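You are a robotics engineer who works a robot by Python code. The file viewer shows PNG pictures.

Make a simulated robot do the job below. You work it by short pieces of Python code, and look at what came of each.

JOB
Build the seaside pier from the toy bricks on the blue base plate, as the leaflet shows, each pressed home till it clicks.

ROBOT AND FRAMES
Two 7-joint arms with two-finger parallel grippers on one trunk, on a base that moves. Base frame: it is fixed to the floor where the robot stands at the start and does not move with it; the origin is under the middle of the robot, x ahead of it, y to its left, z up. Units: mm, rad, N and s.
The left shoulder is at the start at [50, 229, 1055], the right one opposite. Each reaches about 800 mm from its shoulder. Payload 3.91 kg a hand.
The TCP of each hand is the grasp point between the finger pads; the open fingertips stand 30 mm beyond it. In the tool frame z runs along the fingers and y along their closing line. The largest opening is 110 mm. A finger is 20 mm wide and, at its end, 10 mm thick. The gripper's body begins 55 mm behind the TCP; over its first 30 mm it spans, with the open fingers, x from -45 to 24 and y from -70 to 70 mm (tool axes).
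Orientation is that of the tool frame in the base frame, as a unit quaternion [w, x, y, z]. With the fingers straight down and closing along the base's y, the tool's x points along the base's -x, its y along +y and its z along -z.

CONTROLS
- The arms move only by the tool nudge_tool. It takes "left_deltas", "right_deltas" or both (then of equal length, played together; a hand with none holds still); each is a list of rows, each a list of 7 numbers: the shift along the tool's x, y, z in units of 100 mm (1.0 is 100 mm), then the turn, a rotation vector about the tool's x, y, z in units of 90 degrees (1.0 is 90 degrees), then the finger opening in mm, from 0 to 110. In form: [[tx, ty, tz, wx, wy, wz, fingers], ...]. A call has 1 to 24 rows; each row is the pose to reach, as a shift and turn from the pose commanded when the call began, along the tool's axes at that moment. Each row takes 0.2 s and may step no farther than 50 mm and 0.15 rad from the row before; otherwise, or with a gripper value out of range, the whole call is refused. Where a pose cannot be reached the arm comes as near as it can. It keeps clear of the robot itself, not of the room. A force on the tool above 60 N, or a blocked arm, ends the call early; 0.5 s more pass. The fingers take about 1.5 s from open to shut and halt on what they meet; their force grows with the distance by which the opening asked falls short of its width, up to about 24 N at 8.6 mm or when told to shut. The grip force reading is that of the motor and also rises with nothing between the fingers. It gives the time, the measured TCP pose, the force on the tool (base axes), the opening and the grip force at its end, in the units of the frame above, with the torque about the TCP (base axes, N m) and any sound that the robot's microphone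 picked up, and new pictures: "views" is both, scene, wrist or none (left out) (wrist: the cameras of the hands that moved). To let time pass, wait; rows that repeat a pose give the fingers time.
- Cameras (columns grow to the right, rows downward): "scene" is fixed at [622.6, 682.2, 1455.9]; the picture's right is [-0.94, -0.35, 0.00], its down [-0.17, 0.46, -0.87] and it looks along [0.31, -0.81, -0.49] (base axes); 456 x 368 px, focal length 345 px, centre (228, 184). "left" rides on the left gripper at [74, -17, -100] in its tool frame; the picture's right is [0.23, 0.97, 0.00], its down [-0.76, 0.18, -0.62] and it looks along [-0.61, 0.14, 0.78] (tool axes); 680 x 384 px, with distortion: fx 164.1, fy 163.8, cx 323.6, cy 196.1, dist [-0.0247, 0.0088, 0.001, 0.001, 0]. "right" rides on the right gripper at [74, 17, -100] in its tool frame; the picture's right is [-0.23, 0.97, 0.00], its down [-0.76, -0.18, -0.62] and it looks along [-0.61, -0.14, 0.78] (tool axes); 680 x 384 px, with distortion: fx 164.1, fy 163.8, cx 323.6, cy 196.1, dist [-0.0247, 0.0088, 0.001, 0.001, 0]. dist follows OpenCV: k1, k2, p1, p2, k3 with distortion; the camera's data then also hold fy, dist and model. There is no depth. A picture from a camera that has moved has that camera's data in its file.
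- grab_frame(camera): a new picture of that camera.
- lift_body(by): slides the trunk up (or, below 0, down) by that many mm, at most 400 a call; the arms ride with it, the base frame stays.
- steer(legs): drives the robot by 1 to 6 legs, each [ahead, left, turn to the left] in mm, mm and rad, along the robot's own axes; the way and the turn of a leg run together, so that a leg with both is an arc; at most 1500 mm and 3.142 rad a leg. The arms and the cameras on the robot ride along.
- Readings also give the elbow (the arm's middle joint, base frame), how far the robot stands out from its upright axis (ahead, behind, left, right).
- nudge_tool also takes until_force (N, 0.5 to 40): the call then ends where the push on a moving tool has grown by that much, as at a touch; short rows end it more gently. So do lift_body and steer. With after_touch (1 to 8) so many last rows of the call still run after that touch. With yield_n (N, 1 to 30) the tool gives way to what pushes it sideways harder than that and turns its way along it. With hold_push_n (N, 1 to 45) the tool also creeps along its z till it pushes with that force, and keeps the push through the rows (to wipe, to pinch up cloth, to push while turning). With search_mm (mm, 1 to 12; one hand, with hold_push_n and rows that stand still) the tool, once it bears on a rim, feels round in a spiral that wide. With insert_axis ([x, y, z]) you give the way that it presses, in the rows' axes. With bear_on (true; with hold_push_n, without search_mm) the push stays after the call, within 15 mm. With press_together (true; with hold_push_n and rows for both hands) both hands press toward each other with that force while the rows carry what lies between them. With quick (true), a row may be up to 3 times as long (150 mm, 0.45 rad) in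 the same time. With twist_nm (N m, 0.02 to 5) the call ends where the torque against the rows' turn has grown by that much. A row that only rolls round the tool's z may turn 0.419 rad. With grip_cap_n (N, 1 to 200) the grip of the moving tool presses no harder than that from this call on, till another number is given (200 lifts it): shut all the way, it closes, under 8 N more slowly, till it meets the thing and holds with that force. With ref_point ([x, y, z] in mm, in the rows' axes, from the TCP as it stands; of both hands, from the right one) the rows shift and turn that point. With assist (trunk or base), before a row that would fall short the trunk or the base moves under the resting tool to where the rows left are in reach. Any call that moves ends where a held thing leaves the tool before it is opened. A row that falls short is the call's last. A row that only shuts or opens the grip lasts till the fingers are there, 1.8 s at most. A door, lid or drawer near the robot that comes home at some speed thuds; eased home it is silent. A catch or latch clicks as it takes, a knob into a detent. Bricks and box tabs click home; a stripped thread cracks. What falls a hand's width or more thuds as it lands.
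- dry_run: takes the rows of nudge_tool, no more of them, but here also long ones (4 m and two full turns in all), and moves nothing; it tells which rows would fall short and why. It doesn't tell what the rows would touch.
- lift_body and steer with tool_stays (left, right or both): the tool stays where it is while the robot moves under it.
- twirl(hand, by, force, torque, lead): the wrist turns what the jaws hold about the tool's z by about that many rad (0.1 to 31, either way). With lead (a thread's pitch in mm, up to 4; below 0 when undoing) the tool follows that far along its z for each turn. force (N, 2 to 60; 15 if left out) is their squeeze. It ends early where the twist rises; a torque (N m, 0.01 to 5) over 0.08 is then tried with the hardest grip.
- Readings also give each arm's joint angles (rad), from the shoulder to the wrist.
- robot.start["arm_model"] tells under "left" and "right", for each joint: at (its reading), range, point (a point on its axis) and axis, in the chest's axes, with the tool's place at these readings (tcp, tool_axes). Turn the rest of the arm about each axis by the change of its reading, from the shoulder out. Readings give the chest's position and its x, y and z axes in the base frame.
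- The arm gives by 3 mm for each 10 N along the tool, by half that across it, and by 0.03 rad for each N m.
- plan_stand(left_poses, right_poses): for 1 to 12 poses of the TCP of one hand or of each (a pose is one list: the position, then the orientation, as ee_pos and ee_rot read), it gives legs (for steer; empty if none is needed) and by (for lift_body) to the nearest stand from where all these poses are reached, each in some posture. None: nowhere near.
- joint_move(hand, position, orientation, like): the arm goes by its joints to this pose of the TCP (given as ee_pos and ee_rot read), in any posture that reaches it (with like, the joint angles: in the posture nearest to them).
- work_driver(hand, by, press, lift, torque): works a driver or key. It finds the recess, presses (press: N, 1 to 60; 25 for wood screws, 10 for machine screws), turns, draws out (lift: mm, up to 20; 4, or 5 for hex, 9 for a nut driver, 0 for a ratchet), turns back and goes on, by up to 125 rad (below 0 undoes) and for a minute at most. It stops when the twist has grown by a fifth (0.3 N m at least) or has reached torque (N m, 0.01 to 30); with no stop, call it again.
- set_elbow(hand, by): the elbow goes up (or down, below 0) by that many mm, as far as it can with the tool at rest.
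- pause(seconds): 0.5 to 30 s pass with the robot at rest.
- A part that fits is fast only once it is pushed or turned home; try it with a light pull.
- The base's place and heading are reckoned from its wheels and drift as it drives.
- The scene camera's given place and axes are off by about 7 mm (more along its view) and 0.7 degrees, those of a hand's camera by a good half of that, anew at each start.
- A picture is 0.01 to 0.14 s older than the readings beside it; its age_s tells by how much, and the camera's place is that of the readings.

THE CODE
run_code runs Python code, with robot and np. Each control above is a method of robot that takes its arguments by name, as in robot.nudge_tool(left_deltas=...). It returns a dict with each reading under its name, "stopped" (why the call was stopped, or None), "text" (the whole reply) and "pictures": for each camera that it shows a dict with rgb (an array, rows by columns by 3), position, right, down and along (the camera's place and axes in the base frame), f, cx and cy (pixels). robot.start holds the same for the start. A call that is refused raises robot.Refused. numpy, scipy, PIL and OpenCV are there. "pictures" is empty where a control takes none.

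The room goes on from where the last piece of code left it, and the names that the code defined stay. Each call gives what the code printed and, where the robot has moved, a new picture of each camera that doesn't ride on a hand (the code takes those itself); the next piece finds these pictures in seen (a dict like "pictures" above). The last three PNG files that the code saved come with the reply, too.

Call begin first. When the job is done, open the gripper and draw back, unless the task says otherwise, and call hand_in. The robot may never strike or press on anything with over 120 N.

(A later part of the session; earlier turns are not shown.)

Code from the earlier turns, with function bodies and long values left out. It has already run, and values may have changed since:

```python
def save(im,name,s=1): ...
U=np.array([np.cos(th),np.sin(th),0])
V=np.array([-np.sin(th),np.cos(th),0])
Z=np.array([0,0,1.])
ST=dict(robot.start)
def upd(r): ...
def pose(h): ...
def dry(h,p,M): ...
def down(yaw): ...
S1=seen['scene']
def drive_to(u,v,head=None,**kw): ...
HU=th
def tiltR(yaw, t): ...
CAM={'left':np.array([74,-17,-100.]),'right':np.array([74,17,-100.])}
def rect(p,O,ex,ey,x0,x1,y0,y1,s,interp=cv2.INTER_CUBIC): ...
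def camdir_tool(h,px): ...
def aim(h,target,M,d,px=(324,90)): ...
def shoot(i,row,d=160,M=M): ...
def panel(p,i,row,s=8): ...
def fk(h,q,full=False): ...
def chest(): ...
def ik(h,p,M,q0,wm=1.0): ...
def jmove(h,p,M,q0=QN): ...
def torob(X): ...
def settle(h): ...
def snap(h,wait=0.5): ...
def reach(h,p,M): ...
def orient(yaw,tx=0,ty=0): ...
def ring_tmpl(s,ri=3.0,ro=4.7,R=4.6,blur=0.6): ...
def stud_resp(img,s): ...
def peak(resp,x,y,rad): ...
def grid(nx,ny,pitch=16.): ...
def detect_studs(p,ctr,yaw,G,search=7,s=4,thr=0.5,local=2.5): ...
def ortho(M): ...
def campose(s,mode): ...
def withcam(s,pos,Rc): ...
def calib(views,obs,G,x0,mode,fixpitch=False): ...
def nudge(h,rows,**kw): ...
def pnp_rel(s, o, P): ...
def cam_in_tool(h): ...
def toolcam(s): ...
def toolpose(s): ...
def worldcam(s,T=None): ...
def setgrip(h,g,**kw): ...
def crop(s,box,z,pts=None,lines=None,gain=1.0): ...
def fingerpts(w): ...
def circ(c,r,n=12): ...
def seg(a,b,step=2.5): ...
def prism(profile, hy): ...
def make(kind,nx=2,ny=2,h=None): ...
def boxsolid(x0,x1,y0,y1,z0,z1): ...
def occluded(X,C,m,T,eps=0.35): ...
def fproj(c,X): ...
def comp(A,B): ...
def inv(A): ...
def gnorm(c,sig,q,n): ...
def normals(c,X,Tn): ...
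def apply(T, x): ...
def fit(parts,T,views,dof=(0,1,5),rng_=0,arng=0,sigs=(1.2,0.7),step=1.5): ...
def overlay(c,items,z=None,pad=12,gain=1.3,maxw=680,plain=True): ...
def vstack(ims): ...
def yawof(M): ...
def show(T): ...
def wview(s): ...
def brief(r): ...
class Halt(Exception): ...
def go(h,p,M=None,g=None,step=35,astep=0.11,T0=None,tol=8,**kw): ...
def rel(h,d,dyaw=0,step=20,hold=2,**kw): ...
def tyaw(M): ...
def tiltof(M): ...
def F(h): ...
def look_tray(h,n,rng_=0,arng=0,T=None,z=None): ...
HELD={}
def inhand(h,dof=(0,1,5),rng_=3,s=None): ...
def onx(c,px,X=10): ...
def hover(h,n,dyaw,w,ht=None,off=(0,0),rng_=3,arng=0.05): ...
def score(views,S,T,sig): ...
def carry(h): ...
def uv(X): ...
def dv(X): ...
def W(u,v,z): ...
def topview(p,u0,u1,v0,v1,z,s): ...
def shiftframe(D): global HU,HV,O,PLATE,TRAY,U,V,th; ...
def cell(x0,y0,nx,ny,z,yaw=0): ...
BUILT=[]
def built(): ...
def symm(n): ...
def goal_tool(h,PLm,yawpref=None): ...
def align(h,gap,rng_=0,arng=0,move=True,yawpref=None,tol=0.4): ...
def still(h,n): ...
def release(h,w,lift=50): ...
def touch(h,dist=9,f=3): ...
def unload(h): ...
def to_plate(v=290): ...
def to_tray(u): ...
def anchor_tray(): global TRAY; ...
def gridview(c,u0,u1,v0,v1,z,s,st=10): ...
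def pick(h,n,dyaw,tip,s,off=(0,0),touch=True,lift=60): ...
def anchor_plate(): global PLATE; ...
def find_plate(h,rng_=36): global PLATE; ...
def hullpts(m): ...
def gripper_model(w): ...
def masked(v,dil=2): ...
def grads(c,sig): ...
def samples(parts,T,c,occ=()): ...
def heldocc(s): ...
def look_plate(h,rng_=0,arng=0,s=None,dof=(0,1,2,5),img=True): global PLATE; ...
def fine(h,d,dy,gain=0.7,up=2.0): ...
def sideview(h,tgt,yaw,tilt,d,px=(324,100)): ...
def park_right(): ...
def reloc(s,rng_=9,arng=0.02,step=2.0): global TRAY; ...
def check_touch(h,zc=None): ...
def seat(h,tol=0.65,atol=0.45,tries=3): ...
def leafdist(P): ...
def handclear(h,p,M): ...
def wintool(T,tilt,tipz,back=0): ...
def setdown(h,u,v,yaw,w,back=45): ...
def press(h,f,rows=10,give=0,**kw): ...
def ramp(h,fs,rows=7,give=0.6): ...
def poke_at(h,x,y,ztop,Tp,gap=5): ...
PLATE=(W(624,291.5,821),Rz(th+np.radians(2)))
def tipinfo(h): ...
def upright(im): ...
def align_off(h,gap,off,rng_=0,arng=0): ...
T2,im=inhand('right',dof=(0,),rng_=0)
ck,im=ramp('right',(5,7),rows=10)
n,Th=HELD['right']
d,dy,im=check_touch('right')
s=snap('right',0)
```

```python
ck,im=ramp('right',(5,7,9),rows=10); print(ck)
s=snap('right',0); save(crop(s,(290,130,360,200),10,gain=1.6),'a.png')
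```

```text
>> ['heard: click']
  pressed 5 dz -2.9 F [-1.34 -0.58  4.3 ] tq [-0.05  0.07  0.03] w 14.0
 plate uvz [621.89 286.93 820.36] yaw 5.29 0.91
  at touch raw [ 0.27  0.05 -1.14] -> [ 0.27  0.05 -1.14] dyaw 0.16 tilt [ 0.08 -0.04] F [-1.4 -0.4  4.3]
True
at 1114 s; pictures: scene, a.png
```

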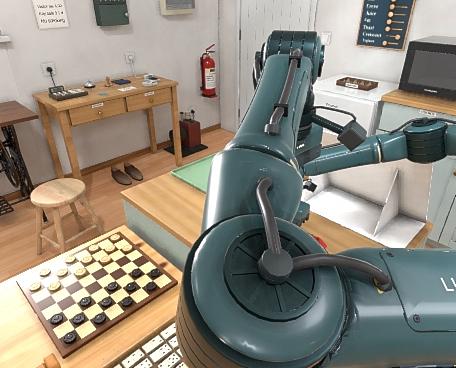

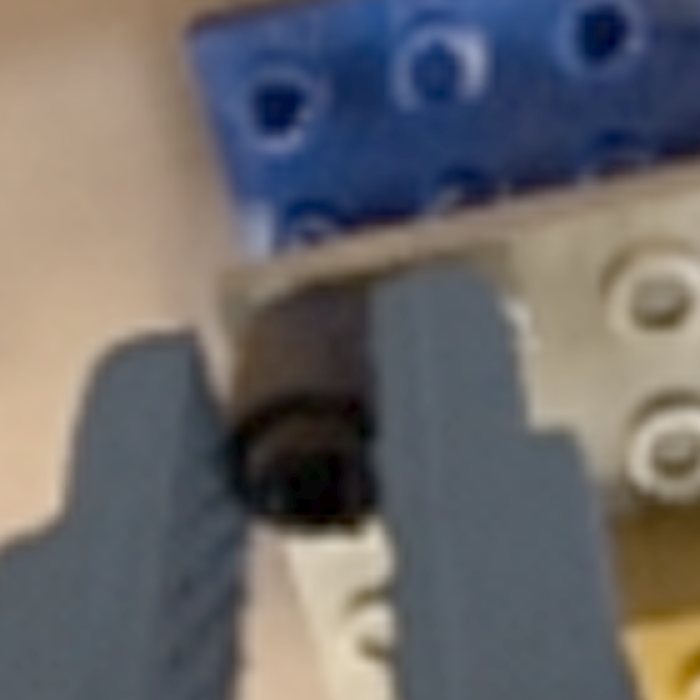

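```python
ck=press('right',7,rows=8); check_touch('right')
rel('right',Z*1.2); print(F('right'))
setgrip('right',28); del HELD['right']; BUILT.append('black')
s,Tp,im=look_plate('right',2,0.01); print(PLATE[1].T@(Tp[0]-PLATE[0]))
rel('right',Z*35,step=6)
s,Tp,im2=look_plate('right',2,0.01); save(vstack([im,im2]),'a.png')
```

```text
pressed 7 dz -0.4 F [-1.32 -1.48  7.7 ] tq [-0.01  0.08  0.02] w 14.0
 plate uvz [622.05 287.07 821.01] yaw 5.35 0.82
  at touch raw [ 0.27  0.1  -0.11] -> [ 0.27  0.1  -0.11] dyaw 0.20 tilt [ 0.09 -0.03] F [-1.5 -1.3  7.7]
[-0.8 -0.3  5.7]
 plate uvz [621.99 287.15 821.03] yaw 5.42 0.86
[ 56.08 -24.41  68.24]
 plate uvz [621.96 287.51 821.39] yaw 5.51 1.07
at 1120 s; pictures: scene, a.png
```

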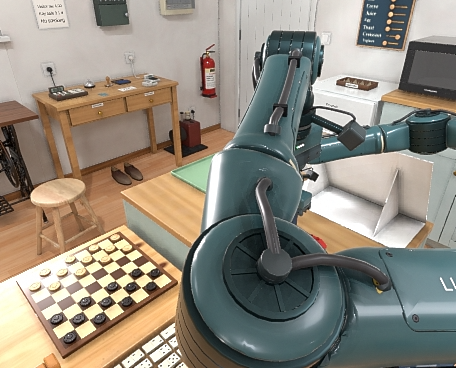

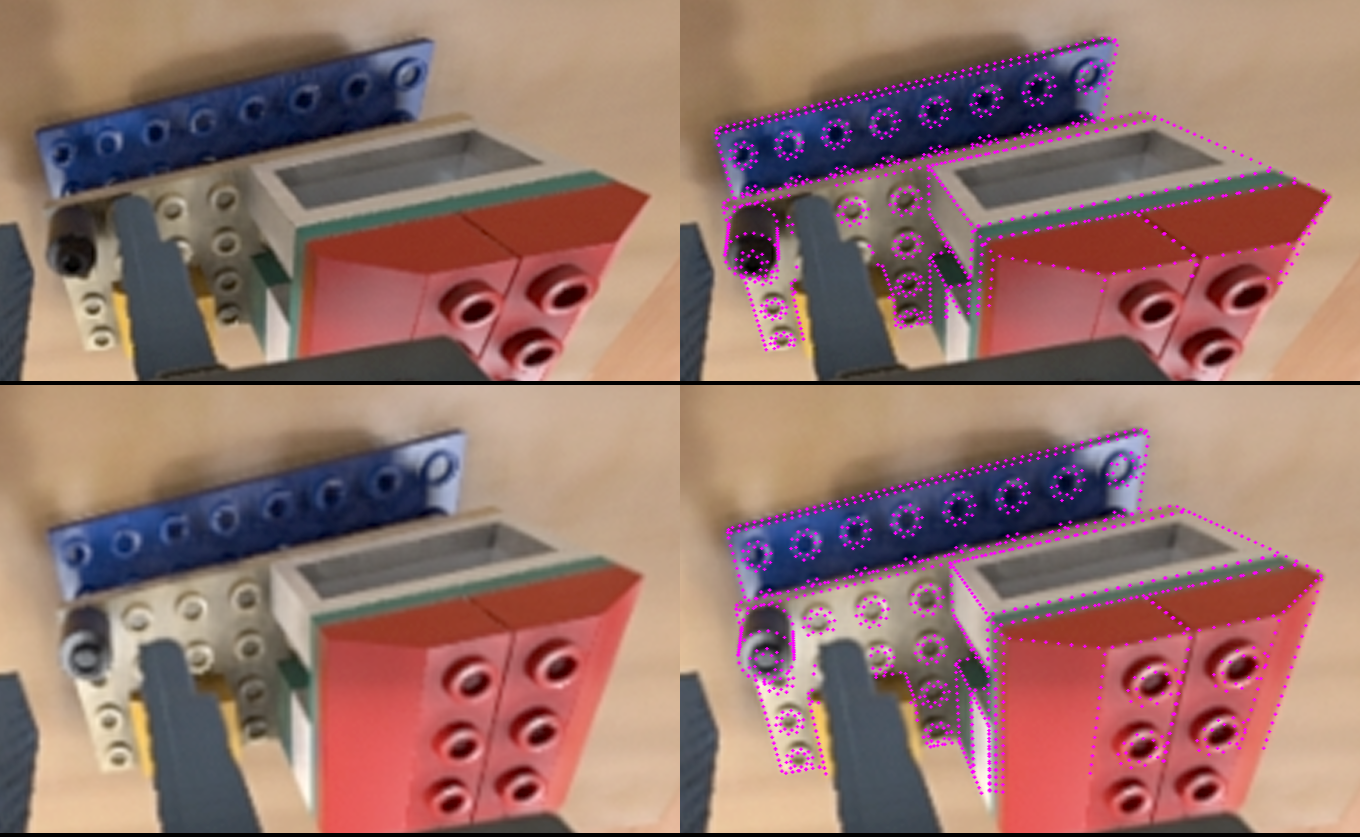

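```python
go('right',PLATE[0]+U*50-V*30+Z*210,down(HU+np.pi/2))
park_right()
drive_to(110,235,HU)
go('left',W(590,380,1110),down(HU-np.pi/4))
go('left',PLATE[0]+U*56-V*14+Z*200,down(HU-np.pi/2))
T2,im=inhand('left',dof=(1,),rng_=0); HELD['left']=('orange',T2); save(im,'a.png')
im=align('left',30,9,0.03); save(im,'c.png'); align('left',8,1.5); align('left',3.5); im=align('left',3,move=False); save(im,'b.png')
```

```text
base [102.93 236.13] 0.09911139848710923 [443.0, 295.0, 546.0, 543.0]
 in hand orange [-0.95  0.   36.  ] rot [-90.   0.   0.] 0.95 w 14.5
 plate uvz [620.68 288.02 818.88] yaw 5.50 1.27
  to goal: du dv dz [   1.05   -2.36 -114.63] dyaw 5.62 tilt [0.05 0.44] F [ 0.2  0.4 -0.5]
 plate uvz [621.33 287.53 819.37] yaw 5.21 1.23
  to goal: du dv dz [ -0.82  -1.13 -35.16] dyaw -0.13 tilt [-0.16 -0.14] F [-0.6  0.3  0.6]
 plate uvz [621.45 287.21 820.58] yaw 5.35 1.16
  to goal: du dv dz [  0.8   -0.2  -11.64] dyaw -0.00 tilt [-0.19 -0.15] F [ 0.   0.  -0.3]
 plate uvz [621.36 287.39 819.55] yaw 5.44 1.19
  to goal: du dv dz [-0.41  0.51 -7.59] dyaw 0.01 tilt [0.15 0.21] F [ 0.1  0.6 -0.4]
at 1136 s; pictures: scene, a.png, c.png, b.png
```

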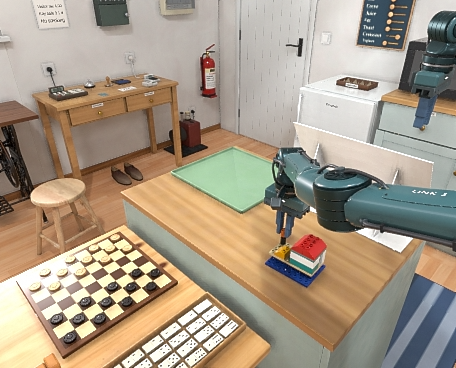

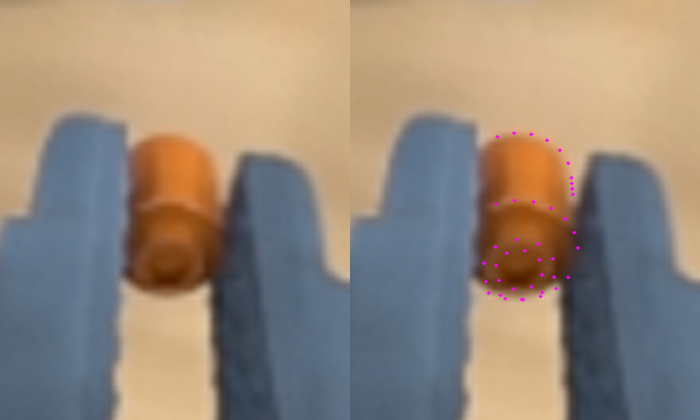

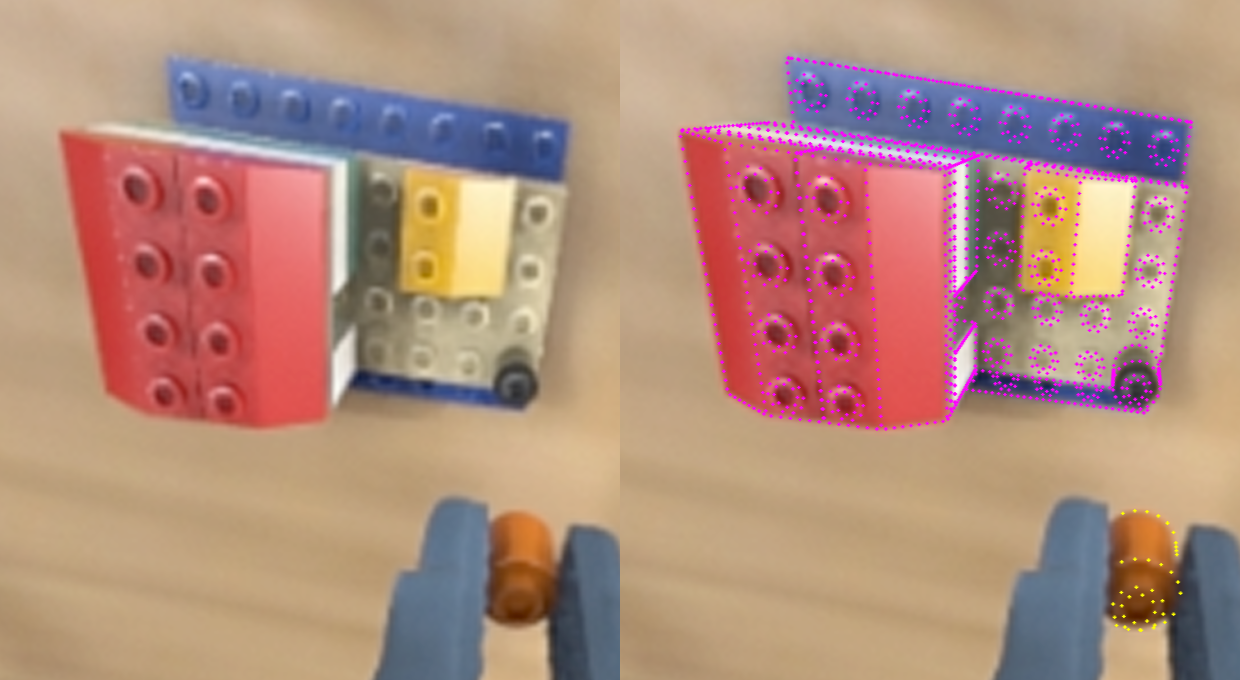

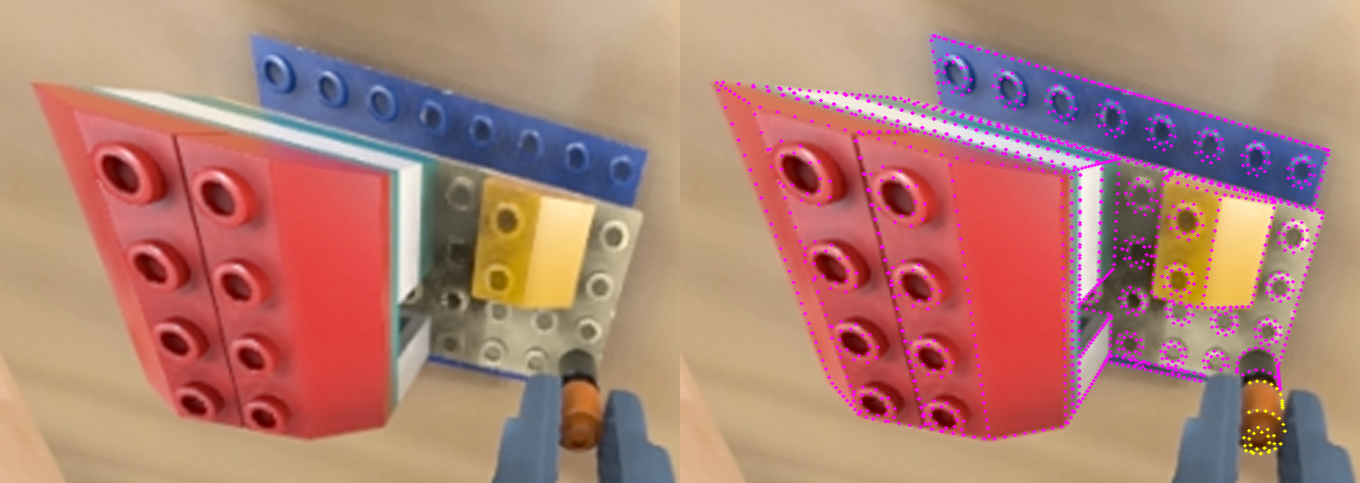

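```python
n,Th=HELD['left']; HELD['left']=(n,(np.array([Th[0][0],-0.3,Th[0][2]]),Th[1]))
d,dy,im=check_touch('left'); rel('left',np.r_[d[:2],0]*0.8)
touch('left',f=1.5); d,dy,im=check_touch('left')
s=snap('left',0); save(crop(s,(290,115,370,195),9,gain=1.4),'a.png')
```

```text
plate uvz [621.35 287.39 819.52] yaw 5.44 1.26
  at touch raw [-0.12  0.54 -7.62] -> [-0.12  0.54 -7.62] dyaw 0.01 tilt [0.15 0.21] F [ 0.1  0.6 -0.4]
  >> ["stopped in row 5 (left hand): the force on the tool changed by as much as was asked; the commanded pose now lies on the row's line, as far along as the tool got"]
 plate uvz [621.4  287.2  818.72] yaw 5.47 1.18
  at touch raw [-0.9  -0.58 -5.23] -> [-0.9  -0.58 -5.23] dyaw 0.05 tilt [0.13 0.23] F [ 0.1  0.  -0.1]
at 1139 s; pictures: scene, a.png
```

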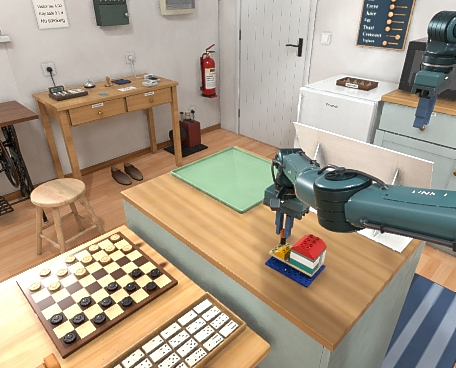

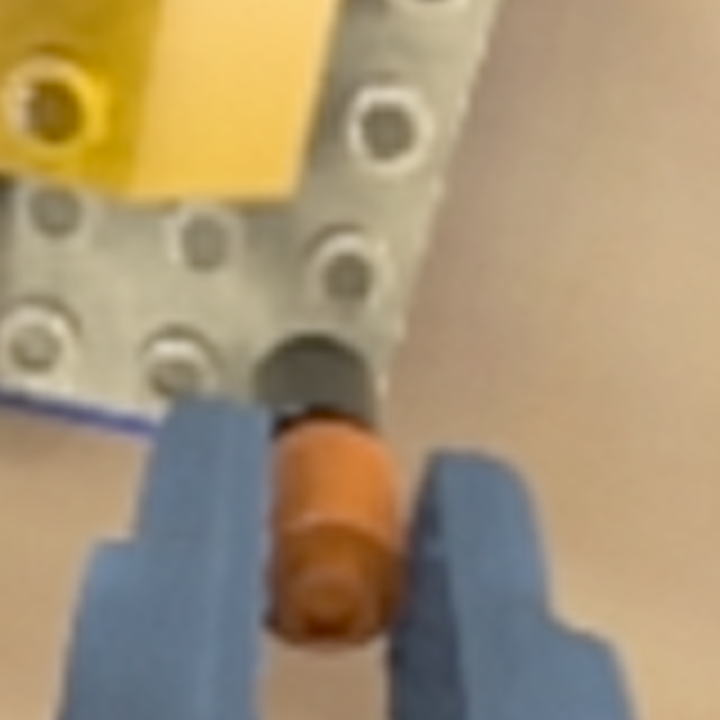

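```python
d,dy,im=check_touch('left',4.4)
for i in range(4):
    if np.linalg.norm(d[:2])<0.45 or -d[2]<3.6: break
    fine('left',d,0,gain=0.8,up=2.5); d,dy,im=check_touch('left')
s=snap('left',0); save(crop(s,(290,115,370,195),9,gain=1.4),'a.png')
```

```text
plate uvz [621.39 287.21 818.7 ] yaw 5.47 1.21
  at touch raw [-0.91 -0.58 -5.24] -> [-1.08 -0.08 -4.4 ] dyaw 0.05 tilt [0.13 0.23] F [ 0.1  0.  -0.1]
  >> ["stopped in row 6 (left hand): the force on the tool changed by as much as was asked; the commanded pose now lies on the row's line, as far along as the tool got"]
 plate uvz [621.67 287.38 819.44] yaw 5.48 1.23
  at touch raw [-0.43 -0.42 -4.33] -> [-0.43 -0.42 -4.33] dyaw 0.15 tilt [-0.13 -0.07] F [-1.  -0.6 -0.3]
  >> ["stopped in row 6 (left hand): the force on the tool changed by as much as was asked; the commanded pose now lies on the row's line, as far along as the tool got"]
 plate uvz [621.83 287.85 819.13] yaw 5.36 1.26
  at touch raw [ 0.34  0.38 -2.93] -> [ 0.34  0.38 -2.93] dyaw 0.05 tilt [ 0.53 -0.08] F [ 0.3 -0.1  0.4]
at 1146 s; pictures: scene, a.png
```

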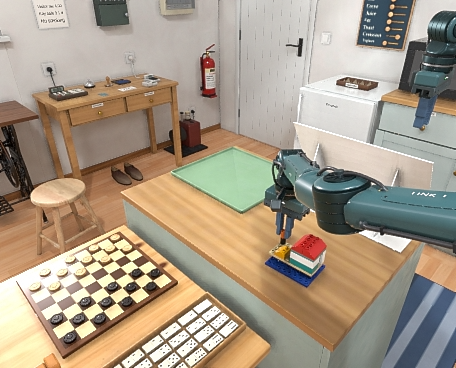

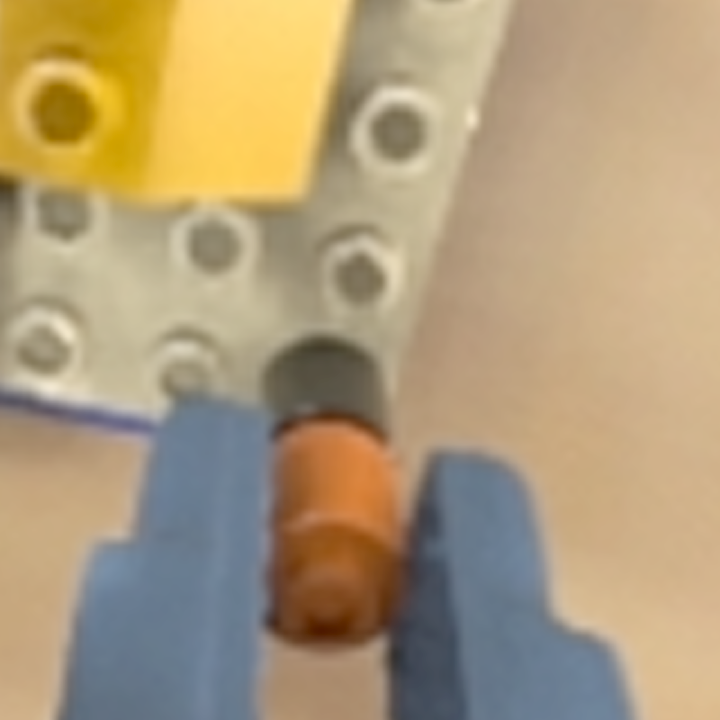

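```python
ck,im=ramp('left',(5,7),rows=10); print(ck)
s=snap('left',0); save(crop(s,(290,115,370,195),9,gain=1.4),'a.png')
```

```text
>> ['heard: click']
  pressed 5 dz -1.6 F [-0.66  0.42  3.9 ] tq [-0.02  0.04  0.01] w 14.5
 plate uvz [622.11 286.43 819.37] yaw 5.36 1.18
  at touch raw [ 0.33  0.27 -0.22] -> [ 0.33  0.27 -0.22] dyaw 0.02 tilt [ 0.57 -0.14] F [-0.6  0.5  3.9]
True
at 1148 s; pictures: scene, a.png
```

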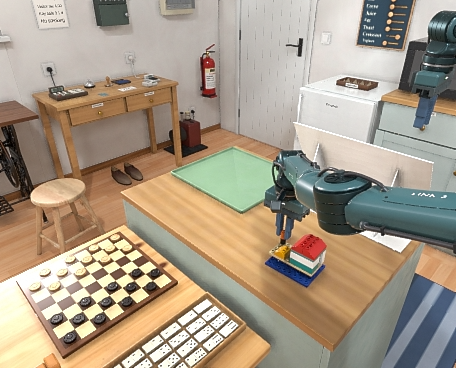

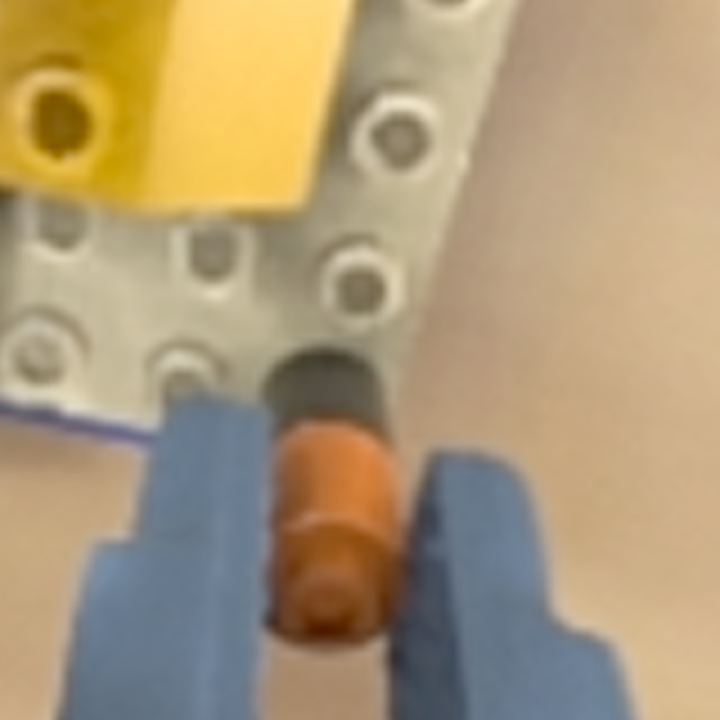

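```python
setgrip('left',32); del HELD['left']; BUILT.append('orange')
rel('left',Z*70,step=8); setgrip('left',110)
go('left',PLATE[0]+U*5-V*50+Z*240,down(HU-np.pi/2))
s,Tp,im=look_plate('left',3,0.02); save(im,'a.png'); TOP=s
v=heldocc(s)
go('left',W(600,420,1090),tiltR(HU-np.radians(70),np.radians(25)))
p,M=sideview('left',PLATE[0]+U*10+Z*50,HU-np.radians(85),78,230,px=(324,100)); print(uv(p),uv(p+M@CAM['left']),dry('left',p,M))
c0,C=chest(); q,e,m=ik('left',C.T@(p-c0),C.T@M,np.array(ST['left_joint angles'])); print(q,e,m,[uv(c0+C@x).round() for x in fk('left',q,True)[2]])
```

```text
plate uvz [621.04 287.55 819.42] yaw 5.17 1.18
[629.96 403.98 937.38] [603.16 515.27 885.79] every row is in reach
[ 0.55  0.43 -0.36  0.96  1.92 -1.44 -1.69] 0.001815141361869488 0.56912819993102 [array([ 155.,  398., 1271.]), array([ 154.,  462., 1271.]), array([ 199.,  501., 1199.]), array([ 319.,  584., 1038.]), array([ 412.,  593., 1007.]), array([614., 589., 977.]), array([618., 536., 966.])]
at 1156 s; pictures: scene, a.png
```

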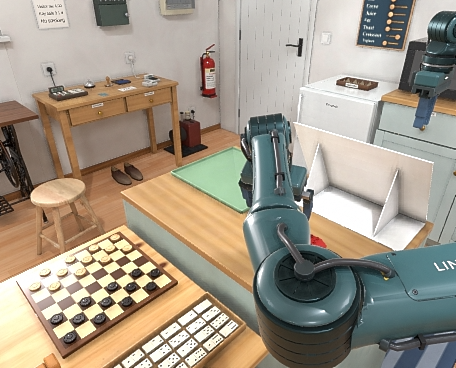

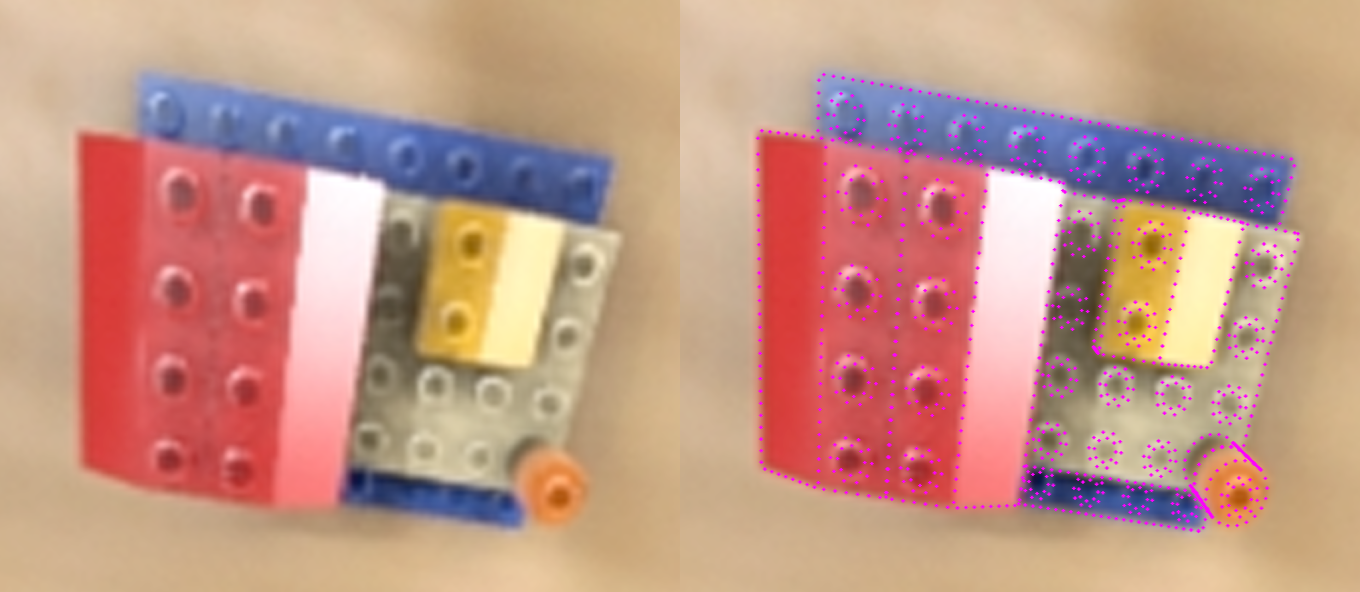

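```python
p,M=sideview('left',PLATE[0]+U*8+Z*48,HU-np.radians(78),76,222,px=(324,105))
go('left',p,M)
s,Tp,im=look_plate('left',4,0.02); SIDE=s
c=worldcam(s); e1=PLATE[1][:,0]; e2=PLATE[1][:,1]
save(rect(c,PLATE[0]+e2*16,-e1,-Z,-95,95,-115,25,6.5),'b.png')
save(upright(im),'a.png')
```

```text
plate uvz [620.94 287.71 820.88] yaw 4.98 1.15
at 1158 s; pictures: scene, b.png, a.png
```

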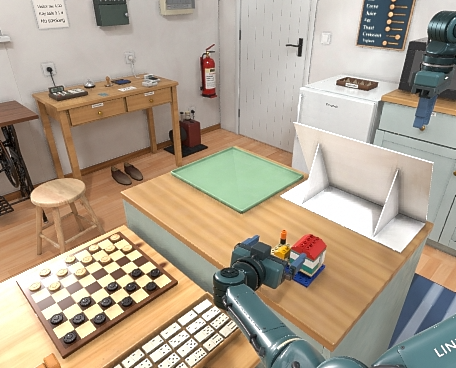

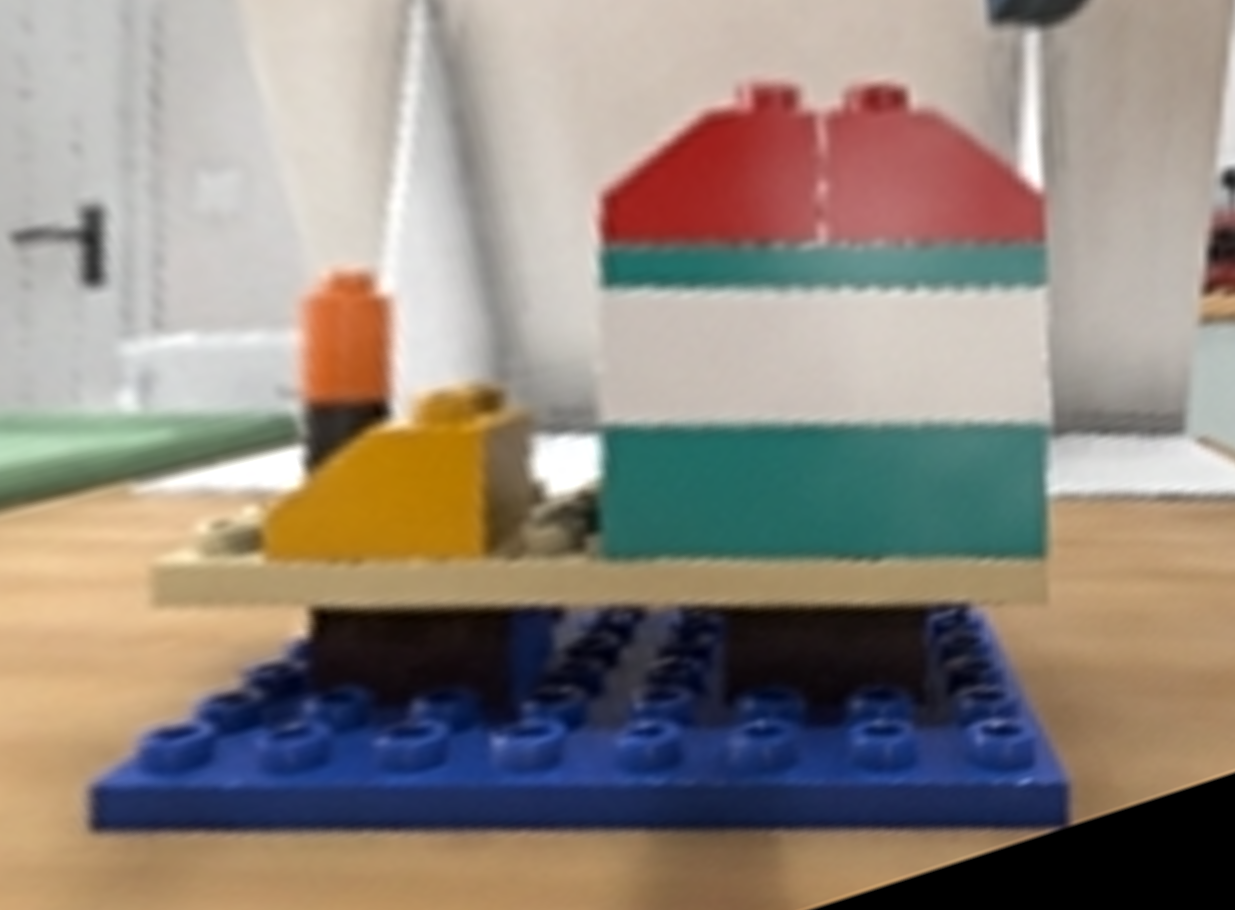

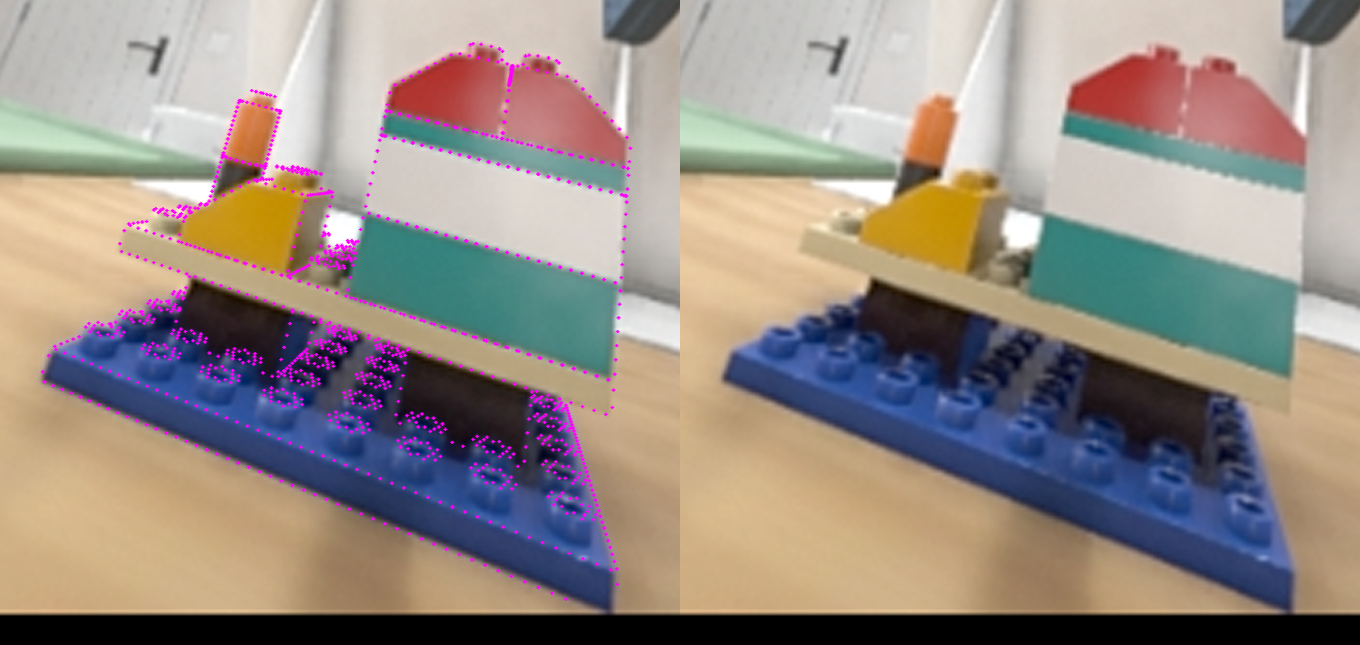

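```python
go('left',W(590,430,1080),tiltR(HU-np.radians(50),np.radians(25)))
carry('left'); setgrip('right',110)
drive_to(60,235,HU); drive_to(60,-150,HU)
upd(robot.pause(seconds=2))
SE=robot.grab_frame(camera='scene')['pictures']['scene']
A=np.hstack([crop(S1,(150,100,450,330),2.3),crop(SE,(150,100,450,330),2.3)]); 
B=np.hstack([crop(S1,(250,220,345,300),7.26),crop(SE,(250,220,345,300),7.26)])
save(vstack([A,B]),'a.png'); print(ST['left_grip_width'],ST['right_grip_width'],uv(pose('left')[0]),uv(pose('right')[0]))
```

```text
base [ 63.33 233.55] -0.0727759400521379 [444.0, 295.0, 545.0, 543.0]
base [  58.75 -154.26] 0.3855902960525211 [443.0, 295.0, 544.0, 544.0]
110.0 109.6 [ 447.86   90.56 1201.4 ] [ 457.16 -392.96 1198.5 ]
at 1172 s; pictures: scene, a.png
```

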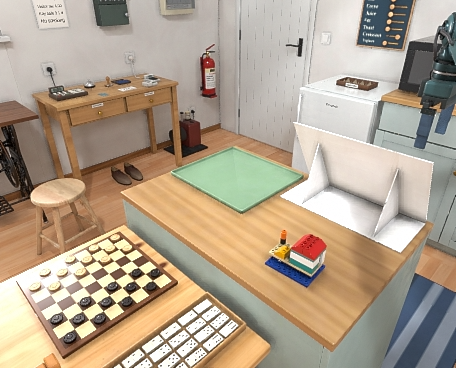

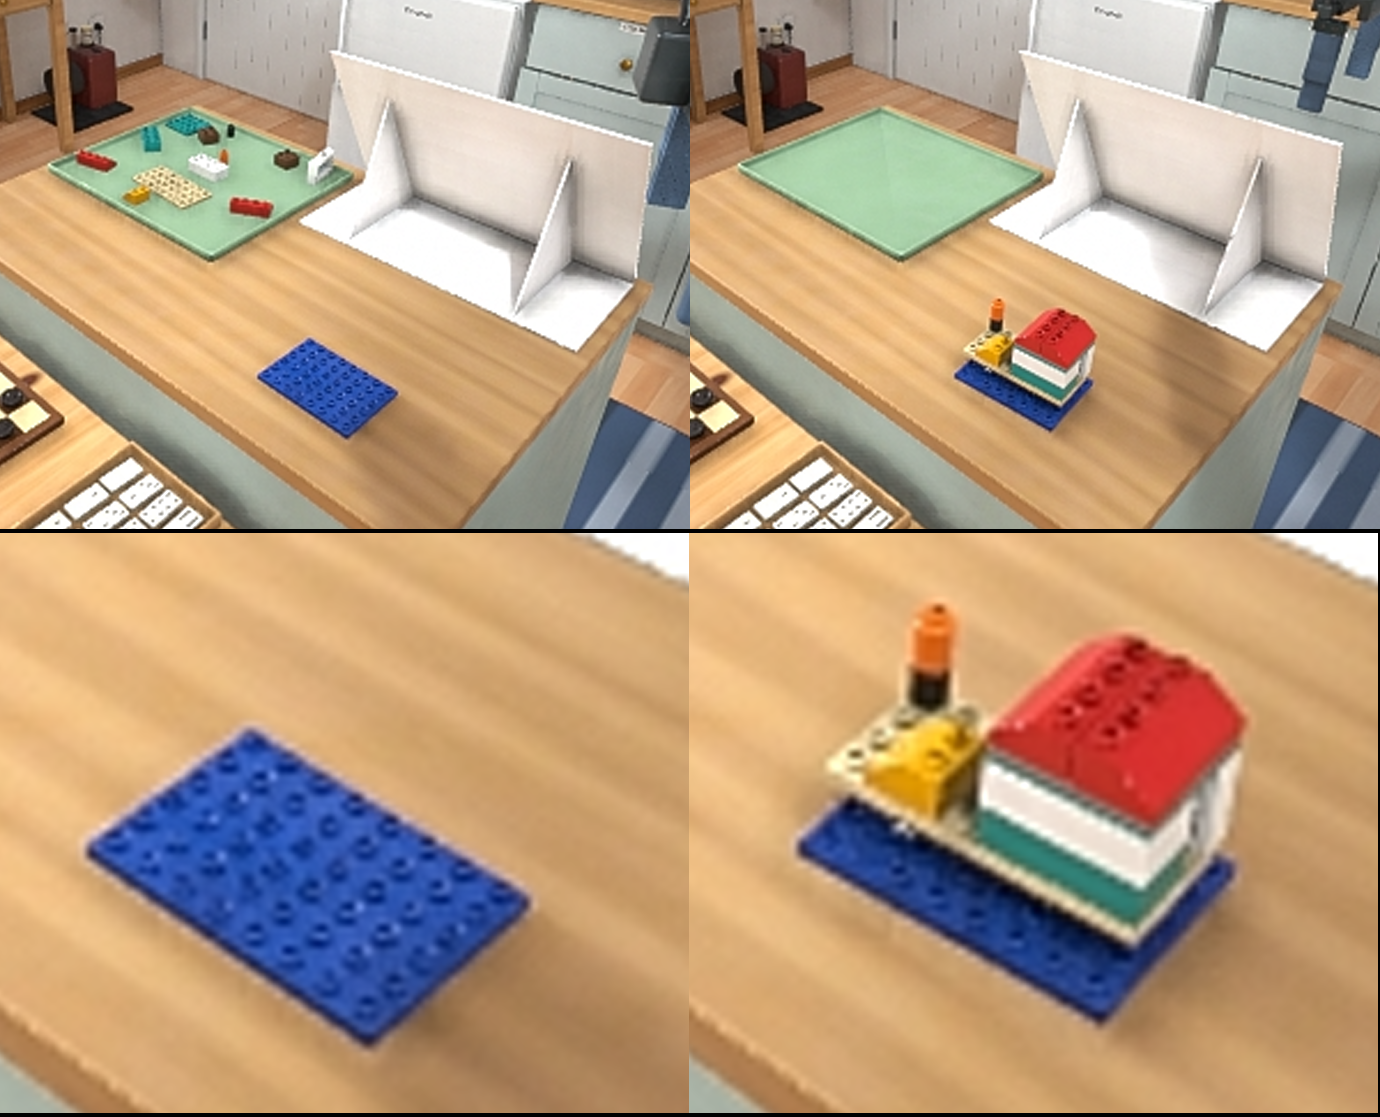

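Request:
hand_in()

```text
Handed in.
```

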